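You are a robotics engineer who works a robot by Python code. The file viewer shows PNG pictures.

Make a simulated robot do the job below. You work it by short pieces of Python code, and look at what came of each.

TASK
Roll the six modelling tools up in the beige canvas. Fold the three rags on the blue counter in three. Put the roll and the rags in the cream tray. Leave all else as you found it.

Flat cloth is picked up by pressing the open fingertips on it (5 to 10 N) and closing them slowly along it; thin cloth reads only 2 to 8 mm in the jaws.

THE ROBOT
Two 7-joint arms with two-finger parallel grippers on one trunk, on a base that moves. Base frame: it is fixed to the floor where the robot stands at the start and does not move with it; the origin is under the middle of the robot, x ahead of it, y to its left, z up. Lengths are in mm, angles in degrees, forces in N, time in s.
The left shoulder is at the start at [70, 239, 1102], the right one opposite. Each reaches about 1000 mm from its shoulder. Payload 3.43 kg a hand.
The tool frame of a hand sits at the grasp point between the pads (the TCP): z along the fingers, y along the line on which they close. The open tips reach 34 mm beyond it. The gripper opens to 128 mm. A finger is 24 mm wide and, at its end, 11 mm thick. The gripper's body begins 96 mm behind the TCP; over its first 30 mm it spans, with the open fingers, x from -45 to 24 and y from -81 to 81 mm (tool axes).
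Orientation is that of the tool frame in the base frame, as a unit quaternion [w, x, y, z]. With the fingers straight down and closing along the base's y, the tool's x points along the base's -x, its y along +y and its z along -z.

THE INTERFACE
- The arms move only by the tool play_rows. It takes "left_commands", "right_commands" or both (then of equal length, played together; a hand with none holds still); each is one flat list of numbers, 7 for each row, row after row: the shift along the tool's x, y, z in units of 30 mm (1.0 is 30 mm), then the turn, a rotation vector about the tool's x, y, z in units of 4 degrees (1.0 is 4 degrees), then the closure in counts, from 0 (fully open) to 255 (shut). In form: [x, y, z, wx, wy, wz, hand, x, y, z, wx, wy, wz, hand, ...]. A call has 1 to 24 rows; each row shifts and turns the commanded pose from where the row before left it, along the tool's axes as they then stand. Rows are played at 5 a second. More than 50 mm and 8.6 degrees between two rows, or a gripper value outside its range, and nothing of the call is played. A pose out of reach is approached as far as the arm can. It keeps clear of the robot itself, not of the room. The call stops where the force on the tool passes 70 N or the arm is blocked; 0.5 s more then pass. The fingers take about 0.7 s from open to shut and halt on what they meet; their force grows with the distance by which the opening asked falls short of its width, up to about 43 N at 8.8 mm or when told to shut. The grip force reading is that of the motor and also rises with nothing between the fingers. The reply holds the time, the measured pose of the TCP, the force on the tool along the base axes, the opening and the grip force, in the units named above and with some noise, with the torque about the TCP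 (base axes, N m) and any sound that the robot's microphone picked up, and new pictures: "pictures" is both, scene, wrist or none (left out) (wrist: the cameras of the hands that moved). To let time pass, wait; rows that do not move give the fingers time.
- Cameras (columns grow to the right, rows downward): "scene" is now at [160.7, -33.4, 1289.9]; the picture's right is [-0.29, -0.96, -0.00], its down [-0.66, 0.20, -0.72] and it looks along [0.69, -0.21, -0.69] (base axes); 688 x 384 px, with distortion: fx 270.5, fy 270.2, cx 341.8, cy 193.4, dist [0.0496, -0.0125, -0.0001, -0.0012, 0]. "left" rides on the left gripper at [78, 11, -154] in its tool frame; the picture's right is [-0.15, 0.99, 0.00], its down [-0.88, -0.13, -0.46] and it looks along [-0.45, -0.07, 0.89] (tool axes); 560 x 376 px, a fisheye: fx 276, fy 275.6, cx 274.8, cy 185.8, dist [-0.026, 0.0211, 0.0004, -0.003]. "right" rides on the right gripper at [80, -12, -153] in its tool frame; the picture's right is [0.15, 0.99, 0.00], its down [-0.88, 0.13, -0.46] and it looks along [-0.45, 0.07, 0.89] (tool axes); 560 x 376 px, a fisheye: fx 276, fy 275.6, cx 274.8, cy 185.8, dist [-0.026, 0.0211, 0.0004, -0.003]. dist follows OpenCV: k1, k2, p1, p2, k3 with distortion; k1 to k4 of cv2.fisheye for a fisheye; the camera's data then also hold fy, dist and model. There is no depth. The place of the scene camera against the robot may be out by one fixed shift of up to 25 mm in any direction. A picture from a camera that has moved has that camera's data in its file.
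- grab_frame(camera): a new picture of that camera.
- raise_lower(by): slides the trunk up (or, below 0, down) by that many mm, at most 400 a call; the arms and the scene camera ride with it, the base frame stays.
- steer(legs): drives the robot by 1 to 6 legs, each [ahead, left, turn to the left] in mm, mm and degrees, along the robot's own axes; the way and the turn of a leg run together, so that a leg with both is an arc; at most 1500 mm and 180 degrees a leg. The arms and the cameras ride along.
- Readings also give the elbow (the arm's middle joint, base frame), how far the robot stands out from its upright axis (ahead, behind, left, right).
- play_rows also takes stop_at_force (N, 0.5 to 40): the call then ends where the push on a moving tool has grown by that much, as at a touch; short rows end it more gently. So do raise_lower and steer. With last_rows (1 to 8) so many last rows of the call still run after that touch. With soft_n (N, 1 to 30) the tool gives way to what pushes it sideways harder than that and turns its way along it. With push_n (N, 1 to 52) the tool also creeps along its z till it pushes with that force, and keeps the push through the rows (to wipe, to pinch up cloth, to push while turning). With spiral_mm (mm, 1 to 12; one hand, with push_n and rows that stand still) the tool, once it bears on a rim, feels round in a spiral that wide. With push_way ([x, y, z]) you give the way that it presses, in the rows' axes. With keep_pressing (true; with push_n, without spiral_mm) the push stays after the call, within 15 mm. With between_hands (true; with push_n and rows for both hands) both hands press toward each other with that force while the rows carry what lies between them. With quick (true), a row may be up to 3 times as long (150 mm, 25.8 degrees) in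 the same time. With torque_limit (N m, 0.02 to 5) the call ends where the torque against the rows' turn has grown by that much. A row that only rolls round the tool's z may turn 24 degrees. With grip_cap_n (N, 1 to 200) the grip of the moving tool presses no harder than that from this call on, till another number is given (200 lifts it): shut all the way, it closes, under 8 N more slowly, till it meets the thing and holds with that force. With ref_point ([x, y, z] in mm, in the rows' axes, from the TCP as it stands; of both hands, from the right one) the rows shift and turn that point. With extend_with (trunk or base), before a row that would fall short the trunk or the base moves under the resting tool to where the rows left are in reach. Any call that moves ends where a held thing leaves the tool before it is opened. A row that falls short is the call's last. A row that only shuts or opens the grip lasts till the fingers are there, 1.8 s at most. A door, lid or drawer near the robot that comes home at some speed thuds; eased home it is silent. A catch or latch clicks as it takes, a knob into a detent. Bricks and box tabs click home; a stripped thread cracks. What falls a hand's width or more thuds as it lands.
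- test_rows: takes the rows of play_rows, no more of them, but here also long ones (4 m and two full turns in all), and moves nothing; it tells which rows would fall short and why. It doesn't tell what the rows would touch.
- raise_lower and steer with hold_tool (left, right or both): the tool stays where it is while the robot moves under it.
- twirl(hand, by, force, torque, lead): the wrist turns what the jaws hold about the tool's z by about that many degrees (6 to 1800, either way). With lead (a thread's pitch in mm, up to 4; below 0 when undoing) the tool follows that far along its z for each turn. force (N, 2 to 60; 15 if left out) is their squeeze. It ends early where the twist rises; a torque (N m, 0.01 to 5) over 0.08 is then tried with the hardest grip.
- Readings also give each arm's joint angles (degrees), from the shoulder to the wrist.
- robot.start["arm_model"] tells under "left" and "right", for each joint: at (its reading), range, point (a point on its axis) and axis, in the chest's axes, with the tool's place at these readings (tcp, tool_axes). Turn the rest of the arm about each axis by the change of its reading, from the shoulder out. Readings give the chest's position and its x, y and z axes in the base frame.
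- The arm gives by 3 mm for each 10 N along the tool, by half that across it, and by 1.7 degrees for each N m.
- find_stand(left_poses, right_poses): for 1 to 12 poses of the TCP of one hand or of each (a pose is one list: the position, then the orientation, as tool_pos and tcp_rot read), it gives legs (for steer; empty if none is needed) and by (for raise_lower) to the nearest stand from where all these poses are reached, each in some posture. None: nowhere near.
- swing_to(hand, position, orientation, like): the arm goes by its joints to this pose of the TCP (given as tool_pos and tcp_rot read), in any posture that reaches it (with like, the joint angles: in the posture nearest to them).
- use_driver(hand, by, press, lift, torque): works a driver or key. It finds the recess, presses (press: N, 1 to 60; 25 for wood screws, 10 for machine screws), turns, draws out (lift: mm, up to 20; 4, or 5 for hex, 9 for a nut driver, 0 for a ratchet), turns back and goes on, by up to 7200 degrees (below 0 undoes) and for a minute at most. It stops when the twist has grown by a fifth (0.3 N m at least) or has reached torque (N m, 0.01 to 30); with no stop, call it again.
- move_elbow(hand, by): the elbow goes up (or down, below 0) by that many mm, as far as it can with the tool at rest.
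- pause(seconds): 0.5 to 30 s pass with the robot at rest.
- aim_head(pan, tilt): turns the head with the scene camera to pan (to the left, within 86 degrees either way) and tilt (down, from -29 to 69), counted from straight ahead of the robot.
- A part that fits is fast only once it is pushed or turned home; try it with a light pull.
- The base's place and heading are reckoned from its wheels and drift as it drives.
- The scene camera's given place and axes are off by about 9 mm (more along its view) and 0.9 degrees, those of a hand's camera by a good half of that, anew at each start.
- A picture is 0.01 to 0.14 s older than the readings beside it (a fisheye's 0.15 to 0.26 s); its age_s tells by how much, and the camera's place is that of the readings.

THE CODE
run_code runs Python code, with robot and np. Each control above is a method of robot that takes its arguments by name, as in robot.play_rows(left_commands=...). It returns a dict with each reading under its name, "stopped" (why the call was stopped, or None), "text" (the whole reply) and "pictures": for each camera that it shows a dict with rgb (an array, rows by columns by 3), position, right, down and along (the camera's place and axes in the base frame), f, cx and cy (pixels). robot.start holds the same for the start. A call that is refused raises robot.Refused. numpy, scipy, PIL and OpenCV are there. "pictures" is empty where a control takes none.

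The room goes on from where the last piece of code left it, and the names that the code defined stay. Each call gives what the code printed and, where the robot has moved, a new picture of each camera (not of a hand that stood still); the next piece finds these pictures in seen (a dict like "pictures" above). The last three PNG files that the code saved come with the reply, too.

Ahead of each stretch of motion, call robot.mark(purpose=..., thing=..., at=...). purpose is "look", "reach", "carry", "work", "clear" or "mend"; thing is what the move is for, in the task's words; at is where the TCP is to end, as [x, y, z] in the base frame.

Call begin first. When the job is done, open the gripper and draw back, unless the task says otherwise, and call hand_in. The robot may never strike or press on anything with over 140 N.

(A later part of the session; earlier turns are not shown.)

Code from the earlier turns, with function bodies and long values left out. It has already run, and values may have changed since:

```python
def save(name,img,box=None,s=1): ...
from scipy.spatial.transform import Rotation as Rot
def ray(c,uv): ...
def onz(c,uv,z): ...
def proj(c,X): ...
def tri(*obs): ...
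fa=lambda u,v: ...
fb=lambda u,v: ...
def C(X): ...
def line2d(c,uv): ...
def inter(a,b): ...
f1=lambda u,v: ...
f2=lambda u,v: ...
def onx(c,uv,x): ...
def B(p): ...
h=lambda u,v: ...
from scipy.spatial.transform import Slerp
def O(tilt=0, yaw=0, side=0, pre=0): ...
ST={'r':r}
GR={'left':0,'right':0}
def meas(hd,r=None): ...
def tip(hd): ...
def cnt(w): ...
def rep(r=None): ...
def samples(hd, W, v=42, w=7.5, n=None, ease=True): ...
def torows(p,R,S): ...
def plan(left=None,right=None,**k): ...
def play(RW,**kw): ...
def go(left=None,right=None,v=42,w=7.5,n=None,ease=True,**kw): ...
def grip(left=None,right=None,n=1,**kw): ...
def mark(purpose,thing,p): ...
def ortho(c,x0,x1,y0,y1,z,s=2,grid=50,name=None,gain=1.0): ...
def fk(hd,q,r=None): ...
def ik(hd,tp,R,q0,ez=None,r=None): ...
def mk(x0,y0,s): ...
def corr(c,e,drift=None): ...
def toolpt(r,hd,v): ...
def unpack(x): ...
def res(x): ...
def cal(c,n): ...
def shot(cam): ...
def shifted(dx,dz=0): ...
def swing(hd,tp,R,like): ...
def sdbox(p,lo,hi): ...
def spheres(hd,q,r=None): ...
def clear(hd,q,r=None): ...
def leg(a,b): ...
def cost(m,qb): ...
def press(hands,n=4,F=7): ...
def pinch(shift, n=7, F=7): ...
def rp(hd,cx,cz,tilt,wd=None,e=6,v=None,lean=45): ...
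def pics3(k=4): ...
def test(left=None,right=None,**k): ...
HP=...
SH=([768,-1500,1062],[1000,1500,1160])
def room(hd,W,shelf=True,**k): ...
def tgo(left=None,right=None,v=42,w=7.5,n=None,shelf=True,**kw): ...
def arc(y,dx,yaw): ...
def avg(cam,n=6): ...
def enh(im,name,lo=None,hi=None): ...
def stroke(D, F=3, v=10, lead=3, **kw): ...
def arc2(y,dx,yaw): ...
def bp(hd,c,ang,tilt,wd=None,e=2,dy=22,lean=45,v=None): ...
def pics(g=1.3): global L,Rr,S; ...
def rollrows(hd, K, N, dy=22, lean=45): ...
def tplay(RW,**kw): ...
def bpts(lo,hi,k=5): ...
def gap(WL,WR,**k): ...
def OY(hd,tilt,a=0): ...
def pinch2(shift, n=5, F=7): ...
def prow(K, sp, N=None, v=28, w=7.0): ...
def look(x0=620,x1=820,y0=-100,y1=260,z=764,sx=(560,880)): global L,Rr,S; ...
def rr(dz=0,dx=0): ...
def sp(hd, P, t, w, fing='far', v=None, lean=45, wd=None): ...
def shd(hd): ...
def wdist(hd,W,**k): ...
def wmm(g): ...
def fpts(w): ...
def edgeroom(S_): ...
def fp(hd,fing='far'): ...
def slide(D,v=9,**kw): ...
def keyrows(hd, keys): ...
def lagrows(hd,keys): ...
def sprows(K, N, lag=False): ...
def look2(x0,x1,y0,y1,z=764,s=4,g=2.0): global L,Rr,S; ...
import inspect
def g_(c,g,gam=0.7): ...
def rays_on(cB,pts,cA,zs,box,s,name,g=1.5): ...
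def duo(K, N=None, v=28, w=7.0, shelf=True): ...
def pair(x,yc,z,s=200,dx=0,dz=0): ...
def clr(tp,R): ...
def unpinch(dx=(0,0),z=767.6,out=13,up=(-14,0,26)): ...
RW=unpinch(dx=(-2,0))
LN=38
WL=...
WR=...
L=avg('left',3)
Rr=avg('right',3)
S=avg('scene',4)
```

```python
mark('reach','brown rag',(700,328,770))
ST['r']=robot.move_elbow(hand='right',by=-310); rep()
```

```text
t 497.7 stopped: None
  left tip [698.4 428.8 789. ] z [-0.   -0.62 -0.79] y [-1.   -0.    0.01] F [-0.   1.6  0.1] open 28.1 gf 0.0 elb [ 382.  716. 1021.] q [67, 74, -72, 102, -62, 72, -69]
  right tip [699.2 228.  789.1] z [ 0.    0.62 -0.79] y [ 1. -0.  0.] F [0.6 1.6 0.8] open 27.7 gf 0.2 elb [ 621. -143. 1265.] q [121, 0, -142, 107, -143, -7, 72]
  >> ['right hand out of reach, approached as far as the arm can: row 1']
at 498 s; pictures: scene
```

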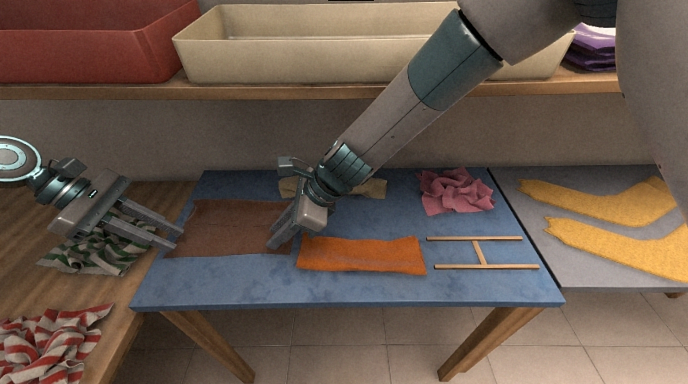

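```python
q0=np.array(ST['r']['right_joint angles'],float)
def swing_path(hd,q0,q1):
    o=[]
    for s in np.linspace(0,1,11):
        p,Q=fk(hd,q0+(np.array(q1)-q0)*s); tp=p[7]+Q.apply([0,0,34]); P_=p[7]+Q.apply(HP)
        o.append(np.r_[tp,p[3],p[5],P_[:,2].min(),min(sdbox(p[5],*SH)-72,sdbox(P_,*SH).min())])
    print(np.array(o).round(0).astype(int))
p,R,_=sp('right',(688,219,800),0,28,'near',lean=LN)
for like in ([60,40,-80,105,-60,60,0],[60,40,-80,105,60,-60,150],[60,40,-80,105,-200,-60,150],[60,40,80,105,60,60,100],[70,30,-90,105,-20,50,-60]):
    for ez in (980,1060):
        print(like,ez,ik('right',p,R,like,ez))
```

```text
[60, 40, -80, 105, -60, 60, 0] 980 (array([ 77.,  19., -81., 106., -98.,  60.,  -5.]), np.float64(0.0), array([ 645., -270.,  980.]), array([ 702.,   61., 1019.]))
[60, 40, -80, 105, -60, 60, 0] 1060 (array([ 89.,  19., -97., 106., -91.,  45.,  -3.]), np.float64(0.0), array([ 655., -271., 1060.]), array([ 702.,   61., 1019.]))
[60, 40, -80, 105, 60, -60, 150] 980 (array([ 69.,  17., -71., 106.,  79., -69., 172.]), np.float64(4.2), array([ 635., -258.,  932.]), array([ 706.,   61., 1019.]))
[60, 40, -80, 105, 60, -60, 150] 1060 (array([  96.,   18., -106.,  105.,   98.,  -37.,  172.]), np.float64(6.7), array([ 656., -262., 1107.]), array([ 709.,   60., 1019.]))
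[60, 40, -80, 105, -200, -60, 150] 980 (array([ 120.,    2., -140.,  106., -164.,   -9.,   92.]), np.float64(3.8), array([ 622., -154., 1265.]), array([ 703.,   60., 1016.]))
[60, 40, -80, 105, -200, -60, 150] 1060 (array([ 121.,    2., -140.,  106., -164.,   -9.,   92.]), np.float64(2.7), array([ 621., -153., 1266.]), array([ 703.,   60., 1017.]))
[60, 40, 80, 105, 60, 60, 100] 980 (array([110., -23., 147., 114.,  99.,  98., 172.]), np.float64(253.8), array([ 625.,  -10., 1182.]), array([ 689., -214.,  920.]))
[60, 40, 80, 105, 60, 60, 100] 1060 (array([110., -23., 147., 114.,  99.,  98., 172.]), np.float64(253.8), array([ 625.,  -10., 1183.]), array([ 688., -214.,  921.]))
[70, 30, -90, 105, -20, 50, -60] 980 (array([ 77.,  19., -81., 106., -98.,  60.,  -5.]), np.float64(0.0), array([ 646., -270.,  980.]), array([ 702.,   61., 1019.]))
[70, 30, -90, 105, -20, 50, -60] 1060 (array([ 89.,  19., -97., 106., -91.,  45.,  -3.]), np.float64(0.0), array([ 655., -271., 1060.]), array([ 702.,   61., 1019.]))
at 498 s; pictures: none, as the robot has not moved
```

```python
q1=np.array([75,19,-78,106,-99,63,-5.]); swing_path('right',q0,q1)
```

```text
[[ 696  229  792  621 -138 1266  694   63 1005  862   22]
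 [ 697  263  797  635 -150 1238  684   82  996  853   35]
 [ 701  288  804  646 -162 1208  675   97  993  849   44]
 [ 706  304  810  655 -174 1178  669  108  993  850   48]
 [ 712  311  816  661 -187 1148  666  115  996  853   49]
 [ 717  310  819  665 -200 1117  666  117 1001  858   46]
 [ 721  303  820  666 -214 1087  670  115 1007  864   41]
 [ 723  289  819  664 -228 1057  676  107 1013  869   32]
 [ 722  270  816  659 -242 1027  685   95 1018  874   22]
 [ 718  247  812  652 -256  998  695   78 1021  878   11]
 [ 711  220  808  643 -271  969  707   57 1023  880    1]]
at 498 s; pictures: none, as the robot has not moved
```

```python
p,R,_=sp('right',(687,219,781),0,28,'near',lean=LN)
q1,e,el,wr=ik('right',p,R,[75,19,-78,106,-99,63,-5.],960); print(q1,e,el,wr); swing_path('right',q0,q1)
mark('reach','brown rag',p)
swing('right',p,R,q1); rep()
L=avg('left',3);Rr=avg('right',3)
enh(ortho(L,640,800,340,500,763,s=5,grid=20,gain=1.5),'a.png');enh(ortho(Rr,640,800,160,320,763,s=5,grid=20,gain=1.5),'b.png')
```

```text
[  74.   19.  -80.  106. -100.   60.   -6.] 0.0 [ 641. -269.  960.] [ 701.   61. 1000.]
[[ 696  229  792  621 -138 1266  694   63 1005  862   22]
 [ 696  262  795  635 -150 1237  684   81  995  851   36]
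 [ 698  286  800  647 -162 1207  676   95  989  846   45]
 [ 702  302  805  656 -174 1176  670  106  988  845   51]
 [ 707  309  808  662 -187 1145  666  113  989  846   53]
 [ 712  309  810  665 -200 1113  666  115  992  848   52]
 [ 716  303  809  666 -214 1082  669  113  995  852   47]
 [ 718  291  806  663 -228 1051  675  106  999  855   41]
 [ 716  273  802  659 -242 1020  683   95 1002  858   33]
 [ 712  252  796  651 -256  990  692   79 1003  859   24]
 [ 705  227  791  641 -271  961  703   59 1002  859   16]]
t 500.8 stopped: None
  left tip [698.5 428.9 788.5] z [-0.   -0.62 -0.79] y [-1.   -0.    0.01] F [-0.7  1.7 -0.1] open 28.1 gf 0.1 elb [ 381.  716. 1021.] q [67, 74, -71, 102, -62, 72, -69]
  right tip [701.3 227.7 787.5] z [-0.    0.62 -0.79] y [ 1. -0. -0.] F [0.6 1.7 1.2] open 27.7 gf 0.1 elb [ 641. -270.  956.] q [73, 18, -79, 107, -101, 61, -5]
at 501 s; pictures: scene, a.png, b.png
```

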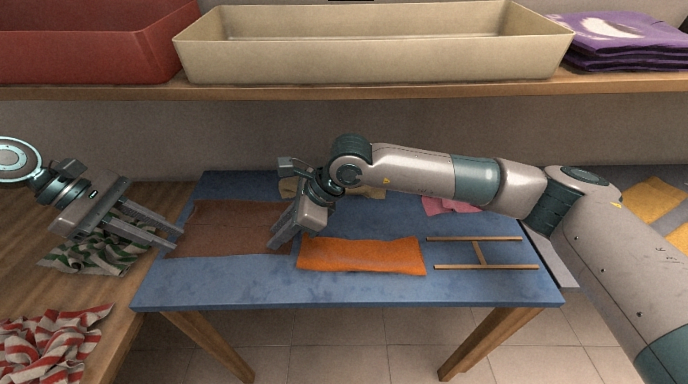

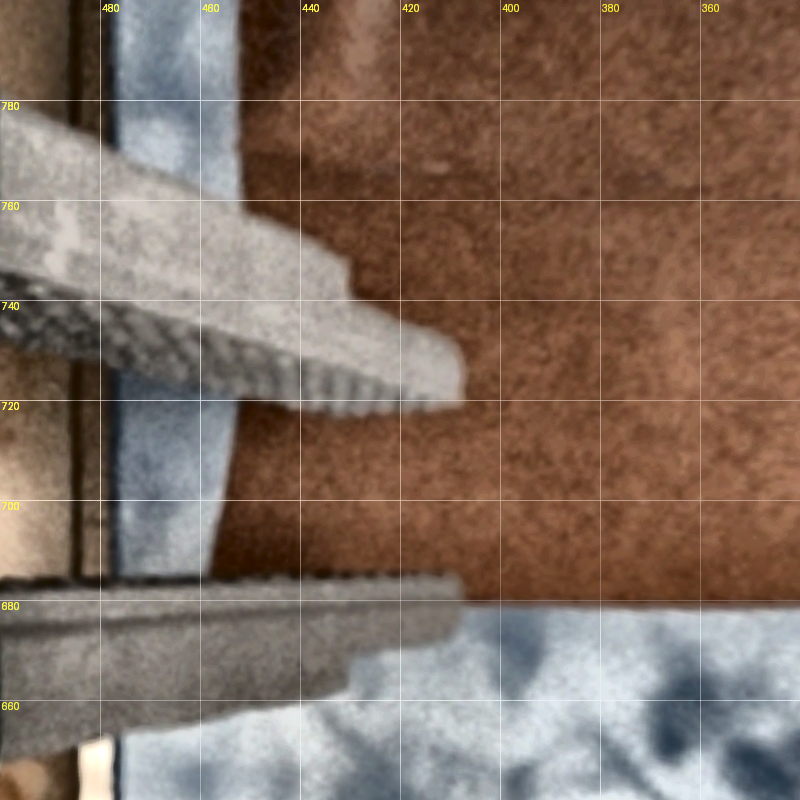

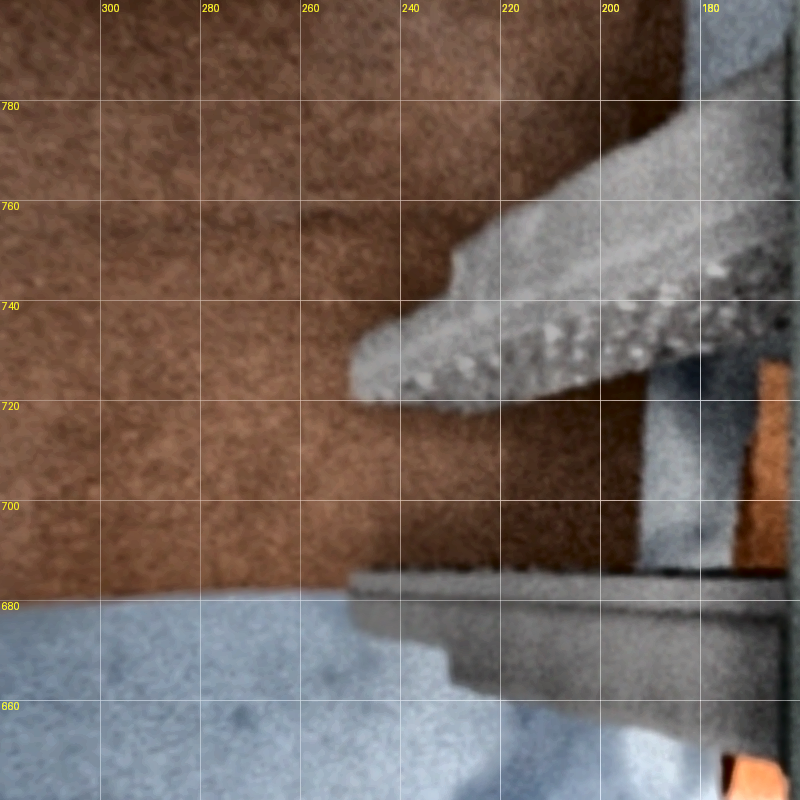

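```python
PW=[-float(np.sin(np.radians(LN))),0,float(np.cos(np.radians(LN)))]
def pinchx(shift,n=5,F=6,lead=2,pw=PW):
    RW={}
    for hd,s_ in shift.items():
        p,R=meas(hd); rw=np.zeros((lead+n+2,7)); rw[lead:lead+n+1,:3]=R.inv().apply(np.array(s_,float))/30/(n+1)
        rw[:lead,6]=GR[hd]; rw[lead:lead+n,6]=np.linspace(GR[hd],cnt(8),n+1)[1:]; rw[lead+n:,6]=255; RW[hd]=rw
    return play(RW,push_n=F,grip_cap_n=200,push_way=pw)
mark('reach','brown rag',(700,328,769))
tgo([sp('left',(685,436,762.3),0,28,'near',lean=LN)],[sp('right',(687,219,762.3),0,28,'near',lean=LN)],v=9); rep()
mark('work','brown rag',(712,328,769))
try:
    pinchx({'left':(12,0,0),'right':(12,0,0)},lead=3)
except robot.Refused as e: print('REF',e)
rep(); pics(1.6)
```

```text
t 502.1 stopped: None
  left tip [699.1 427.3 769.4] z [ 0.   -0.62 -0.79] y [-1. -0. -0.] F [0.9 1.4 0.8] open 28.1 gf 0.1 elb [ 381.  715. 1015.] q [65, 74, -71, 101, -62, 70, -71]
  right tip [700.9 228.  769.3] z [-0.    0.62 -0.79] y [ 1.  0. -0.] F [0.7 1.  1.8] open 27.7 gf 0.1 elb [ 637. -271.  945.] q [72, 18, -80, 106, -102, 60, -6]
  >> ["left joints allow a turn about the tool's z of: [100.0, -250.0]", "right joints allow a turn about the tool's z of: [200.0, -170.0]"]
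t 504.5 stopped: None
  left tip [709.9 426.7 769.5] z [ 0.   -0.62 -0.78] y [-1.  0. -0.] F [-2.9  0.   7.6] open 2.3 gf 18.8 elb [ 391.  710. 1010.] q [65, 72, -71, 99, -62, 71, -72]
  right tip [711.2 228.4 769. ] z [-0.    0.62 -0.79] y [ 1.    0.01 -0.  ] F [-1.5  3.9  4.9] open 0.0 gf 15.4 elb [ 638. -268.  944.] q [72, 18, -80, 104, -101, 60, -8]
  >> ["left joints allow a turn about the tool's z of: [100.0, -250.0]", "right joints allow a turn about the tool's z of: [210.0, -160.0]"]
at 505 s; pictures: scene, right, left, a.png, b.png, c.png
```

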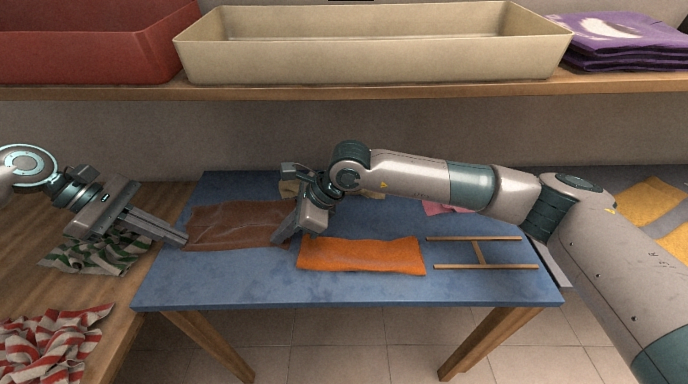

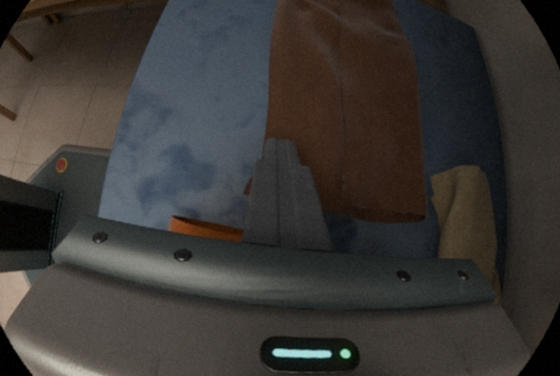

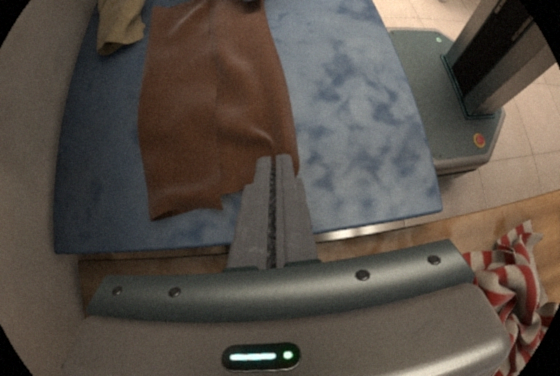

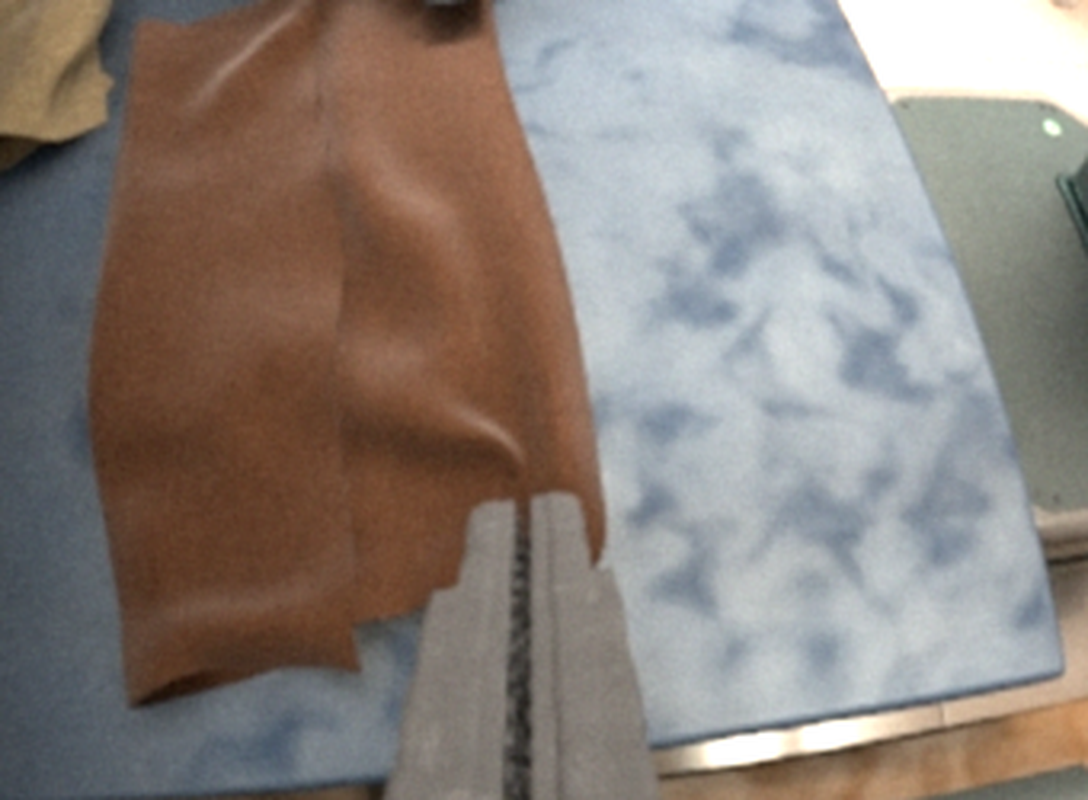

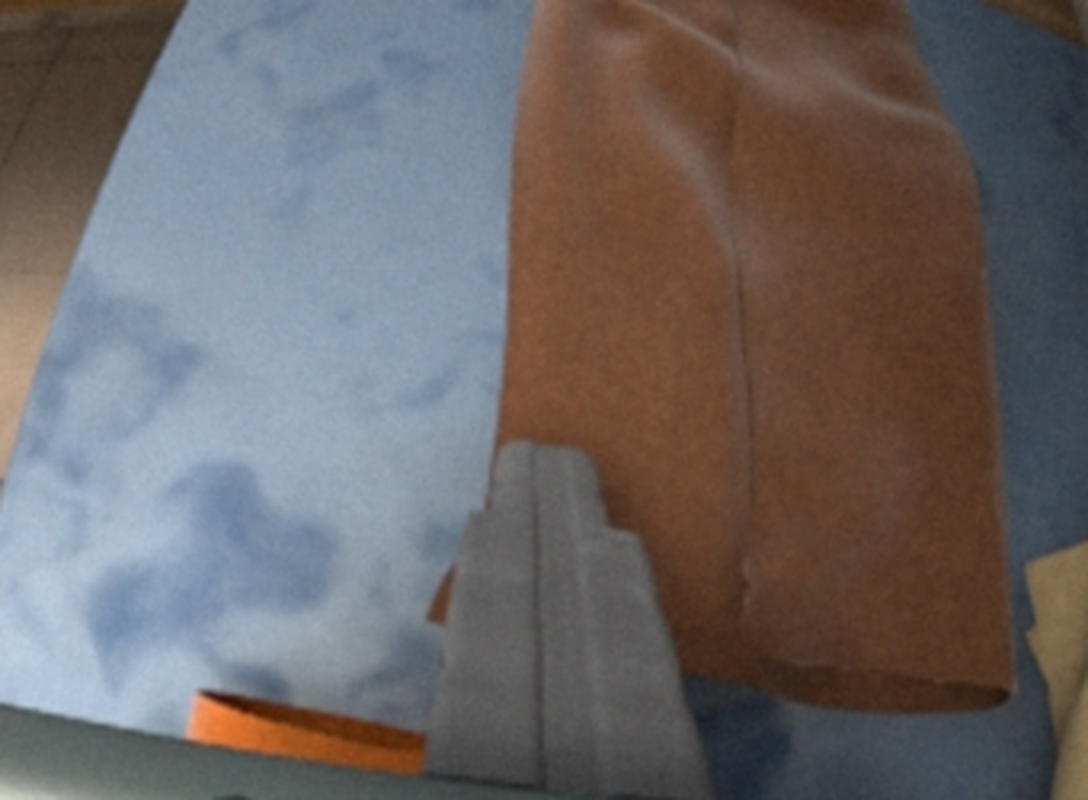

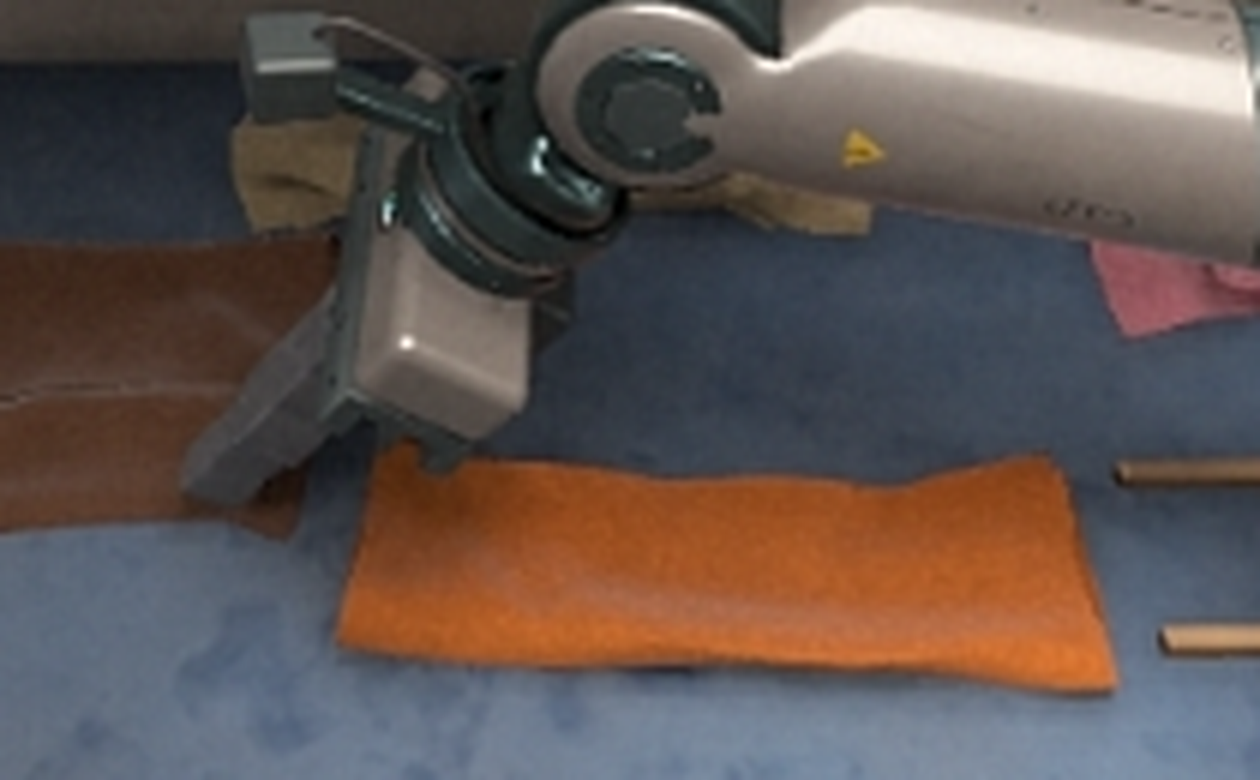

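```python
enh(ortho(L,660,860,280,480,763,s=5,grid=20,gain=1.5),'a.png');enh(ortho(Rr,660,860,160,360,763,s=5,grid=20,gain=1.5),'b.png');enh(ortho(S,640,880,140,500,763,s=3.5,grid=20),'c.png')
```

```text
at 505 s; pictures: a.png, b.png, c.png
```

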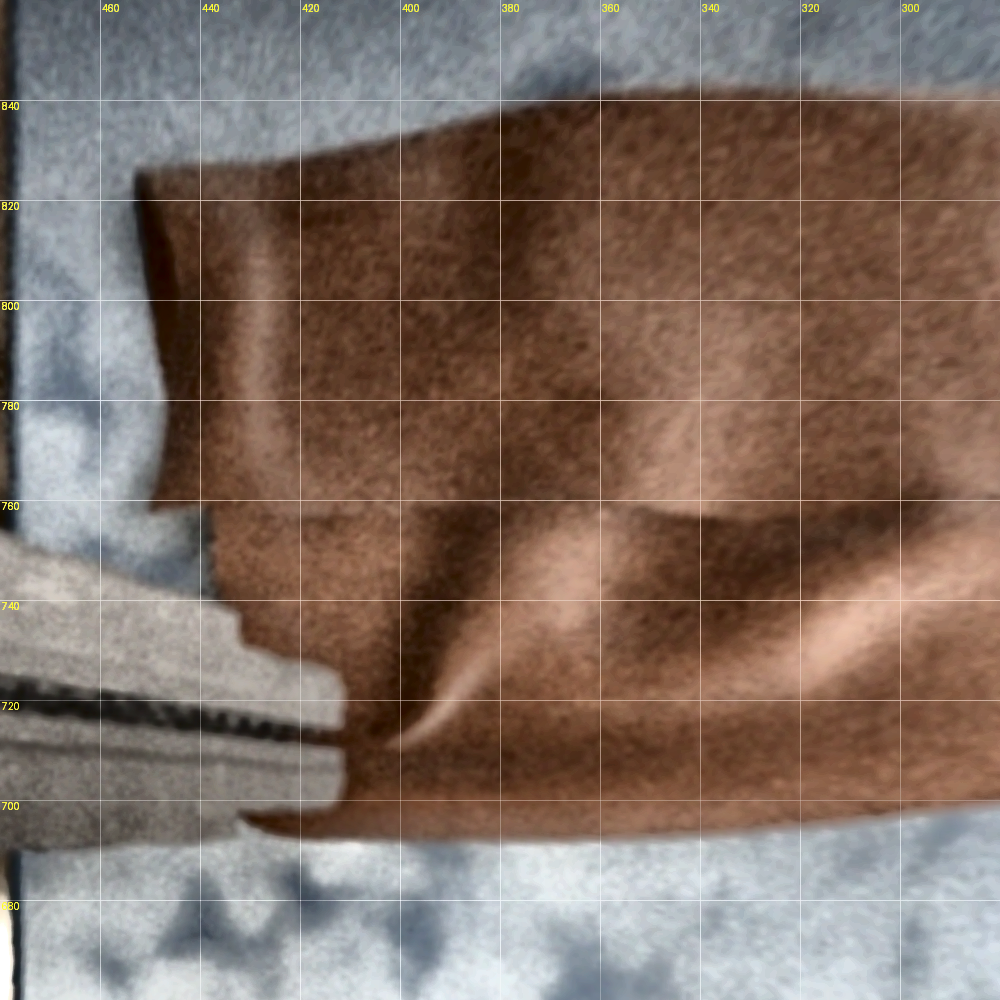

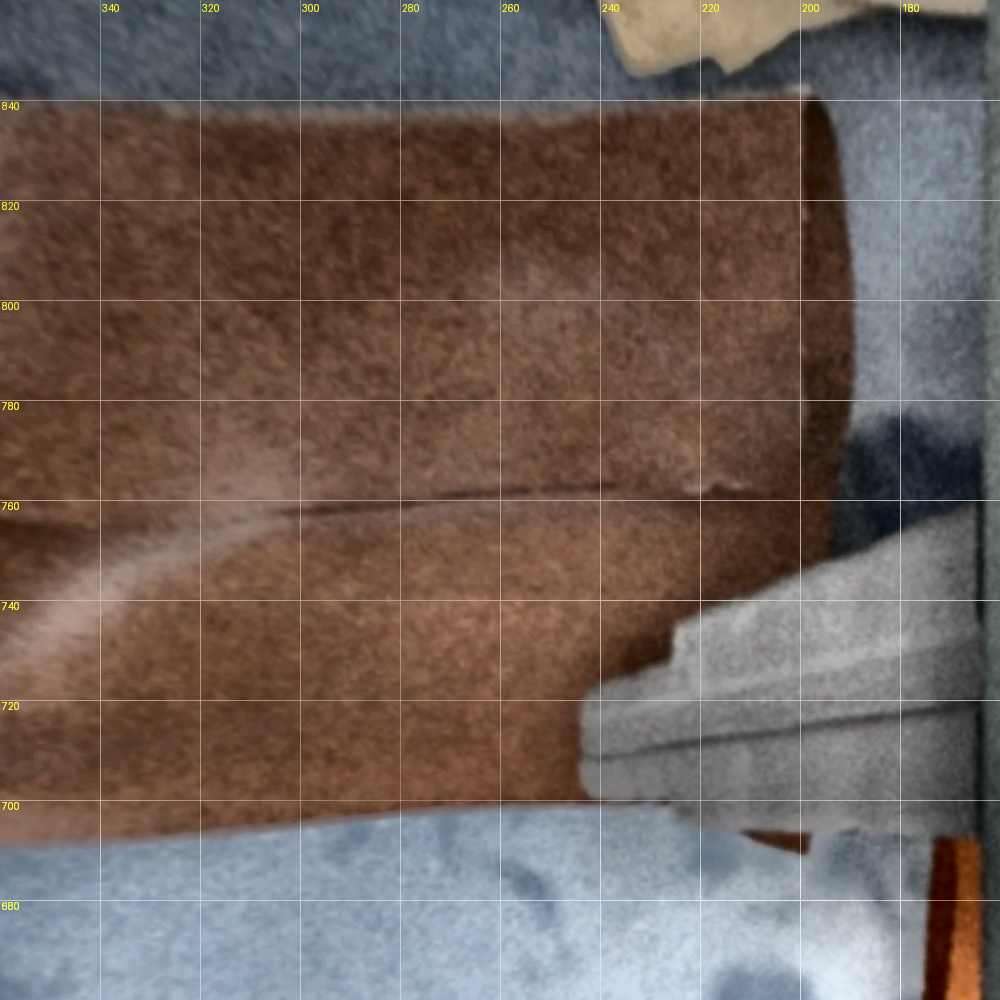

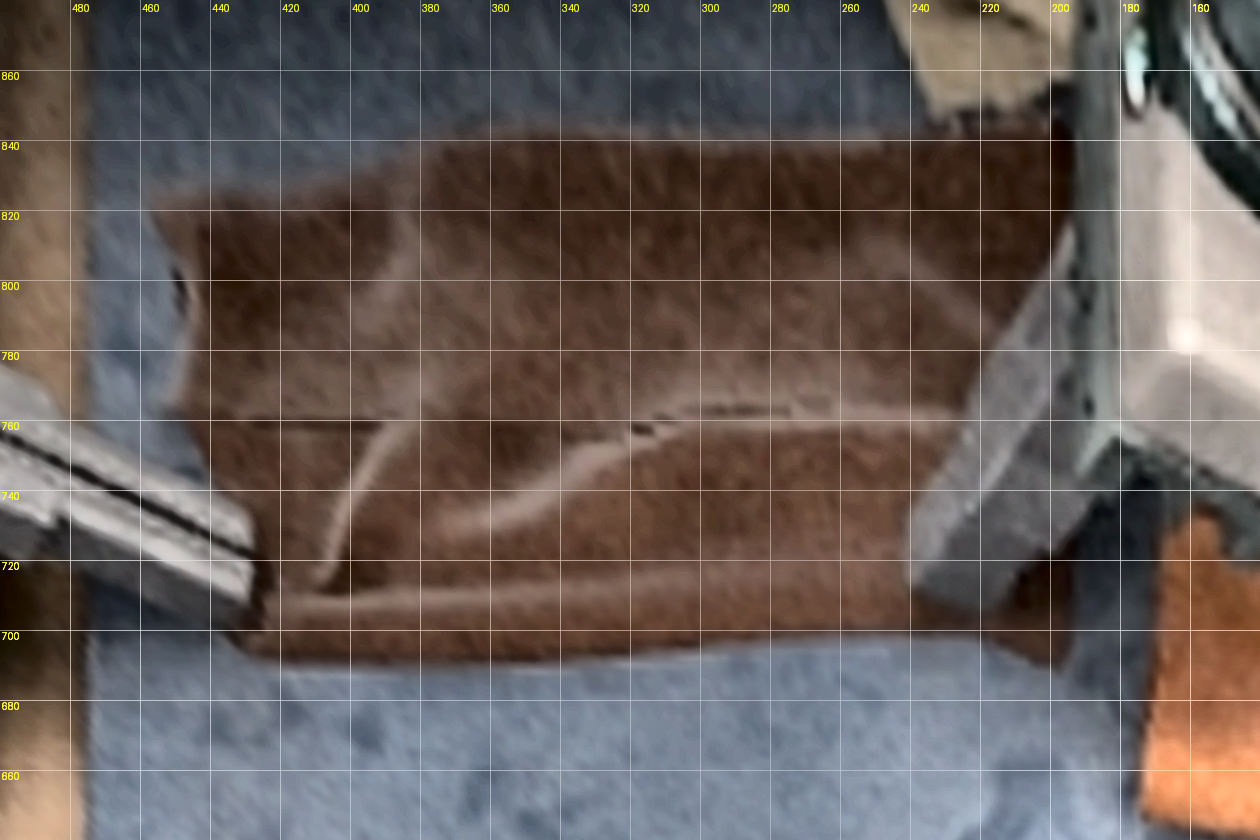

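```python
mark('mend','brown rag',(706,330,780))
pl,Rl=meas('left'); a=pl+Rl.apply([0,0,34]); a[2]=769.8
kl=[(a+[0,5,1.5],Rl,0),(a+[0,11,1],Rl,0),(a+[0,12,0],Rl,9),(a+[0,12,-.3],Rl,16),(a+[0,12,-.3],Rl,23),(a+[0,12,-.3],Rl,30),(a+[-3,8,5],Rl,30),(a+[-9,2,12],Rl,25)]
pr,R_=meas('right'); b=pr+R_.apply([0,0,34]); b[2]=768.6
kr=[(b,R_,0)]*5+[(b+[0,0,3],R_,0),(b+[0,0,8],R_,14),(b+[1,0,13],R_,25)]
RW={'left':lagrows('left',kl),'right':lagrows('right',kr)}; RW['left'][:3,6]=255; RW['right'][:7,6]=255
tplay(RW); rep()
L=avg('left',3);Rr=avg('right',3);S=avg('scene',3)
enh(ortho(L,660,860,280,480,763,s=5,grid=20,gain=1.5),'a.png');enh(ortho(Rr,660,860,160,360,763,s=5,grid=20,gain=1.5),'b.png');enh(ortho(S,640,880,140,500,763,s=3.5,grid=20),'c.png')
```

```text
left edge room (np.float64(1.5), 109)
right edge room (np.float64(0.8), 77)
t 507.3 stopped: None
  left tip [702.5 429.5 778.9] z [ 0.   -0.61 -0.79] y [-1.    0.   -0.01] F [ 0.3  1.2 -0.1] open 24.6 gf 0.0 elb [ 383.  714. 1016.] q [65, 73, -70, 101, -62, 72, -71]
  right tip [713.4 227.7 779.3] z [-0.    0.62 -0.79] y [ 1.  0. -0.] F [0.5 1.3 0.3] open 25.0 gf 0.0 elb [ 640. -269.  951.] q [73, 18, -79, 104, -100, 61, -8]
  >> ["left joints allow a turn about the tool's z of: [100.0, -250.0]", "right joints allow a turn about the tool's z of: [210.0, -160.0]"]
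at 507 s; pictures: scene, right, left, a.png, b.png, c.png
```

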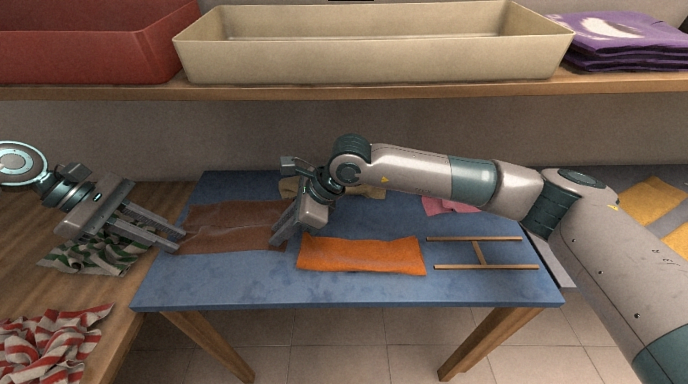

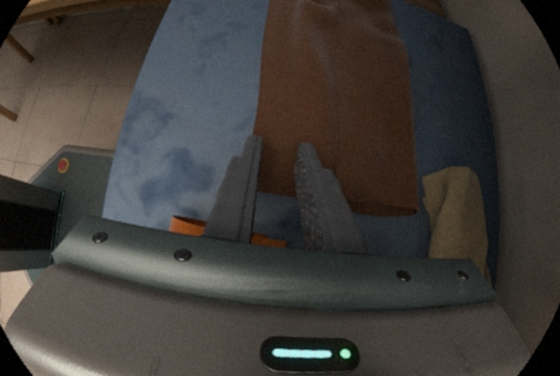

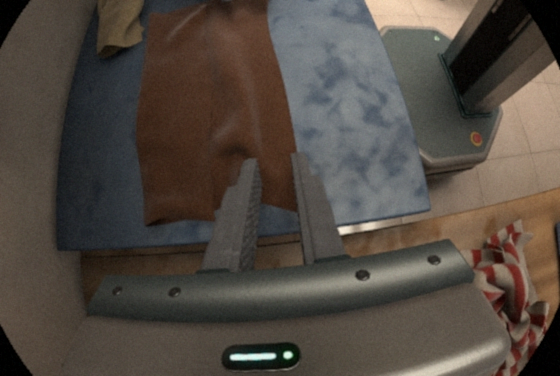

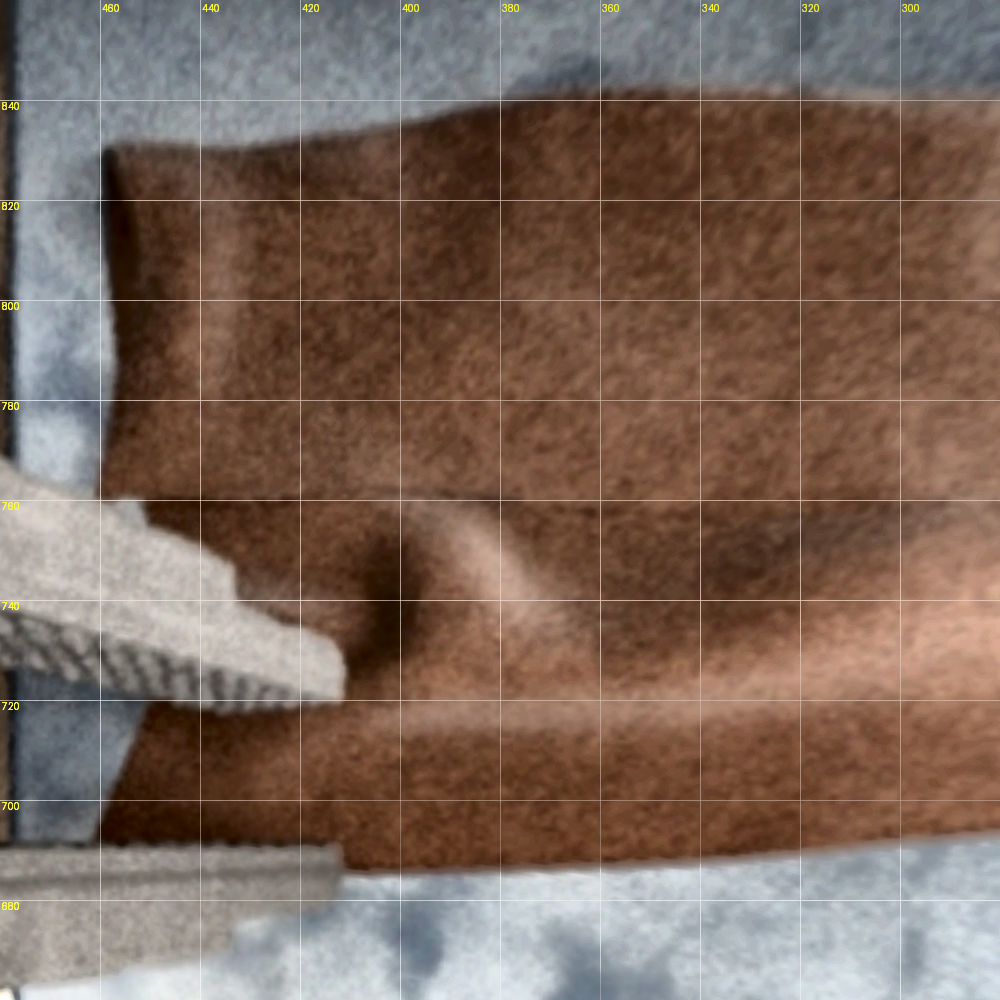

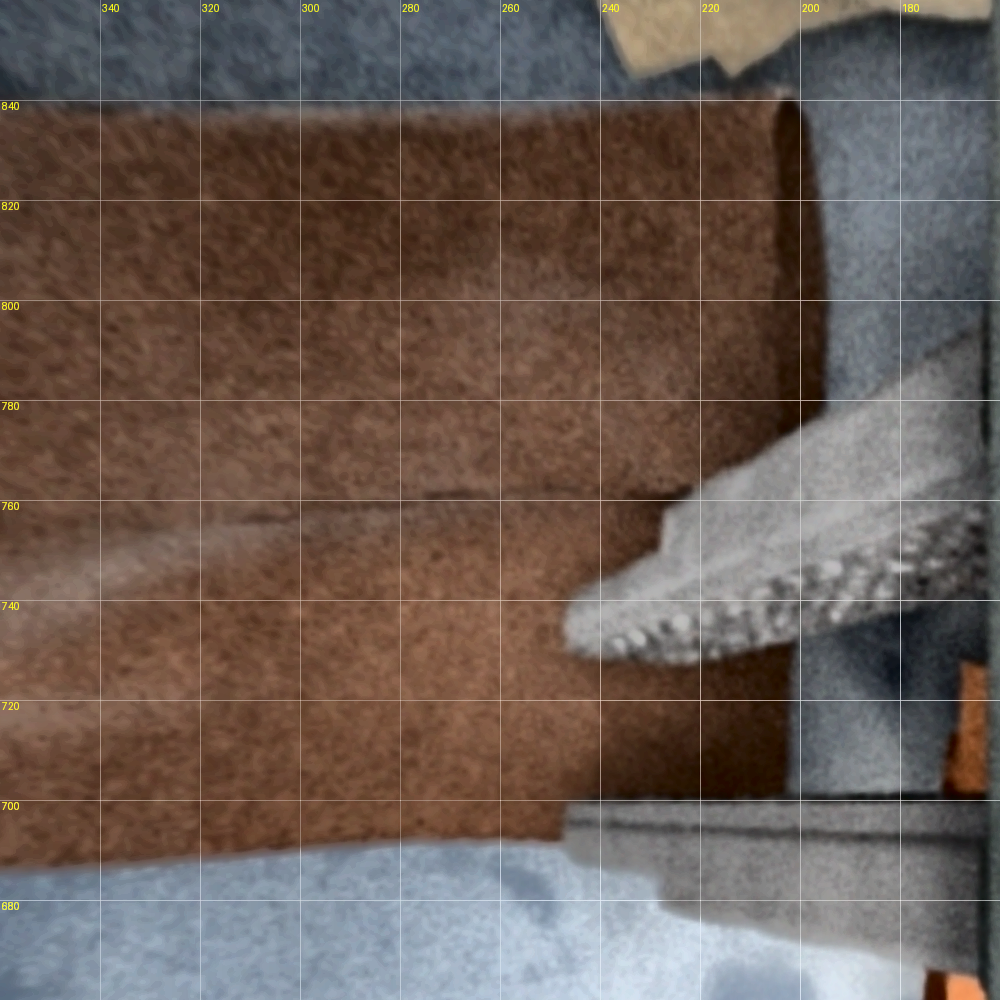

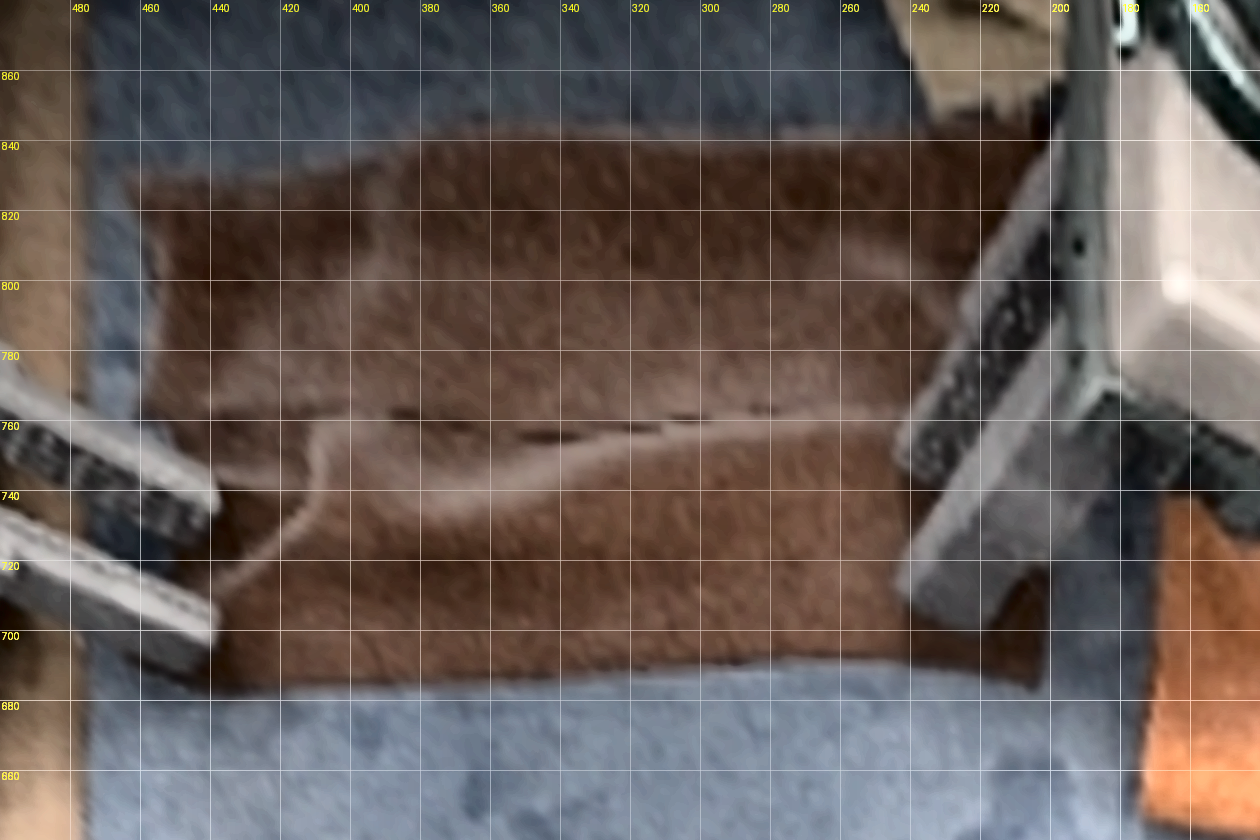

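```python
mark('reach','brown rag',(703,333,769))
tgo([sp('left',(688,440,762.0),0,24,'near',lean=LN)],[sp('right',(694.5,226,761.6),0,24,'near',lean=LN)],v=7); rep()
mark('work','brown rag',(703,333,769))
pinchx({'left':(0,0,0),'right':(0,0,0)},lead=4,F=8,n=5)
rep()
L=avg('left',3);Rr=avg('right',3);S=avg('scene',3)
enh(ortho(L,660,860,280,480,763,s=5,grid=20,gain=1.5),'a.png');enh(ortho(Rr,660,860,160,360,763,s=5,grid=20,gain=1.5),'b.png');enh(ortho(S,640,880,140,500,763,s=3.5,grid=20),'c.png')
```

```text
t 509.2 stopped: None
  left tip [699.8 431.  769.1] z [-0.   -0.62 -0.79] y [-1.  0.  0.] F [0.5 2.2 1.8] open 24.6 gf 0.0 elb [ 382.  714. 1013.] q [64, 73, -71, 100, -62, 71, -71]
  right tip [707.2 234.5 769. ] z [ 0.    0.61 -0.79] y [ 1. -0.  0.] F [1.  1.3 3.4] open 25.0 gf 0.0 elb [ 640. -262.  946.] q [72, 17, -80, 104, -102, 61, -6]
  >> ["left joints allow a turn about the tool's z of: [100.0, -250.0]", "right joints allow a turn about the tool's z of: [200.0, -170.0]"]
t 516.7 stopped: None
  left tip [700.5 430.9 769. ] z [ 0.   -0.62 -0.78] y [-1.    0.   -0.01] F [2.1 2.  8.8] open 2.3 gf 29.1 elb [ 381.  715. 1012.] q [64, 73, -70, 100, -62, 70, -72]
  right tip [706.1 234.7 768.9] z [ 0.    0.61 -0.79] y [1. 0. 0.] F [-1.1  1.9  7.6] open 0.0 gf 3.7 elb [ 640. -262.  944.] q [72, 17, -80, 104, -102, 60, -6]
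  >> ["left joints allow a turn about the tool's z of: [100.0, -250.0]", "right joints allow a turn about the tool's z of: [200.0, -170.0]"]
at 517 s; pictures: scene, right, left, a.png, b.png, c.png
```

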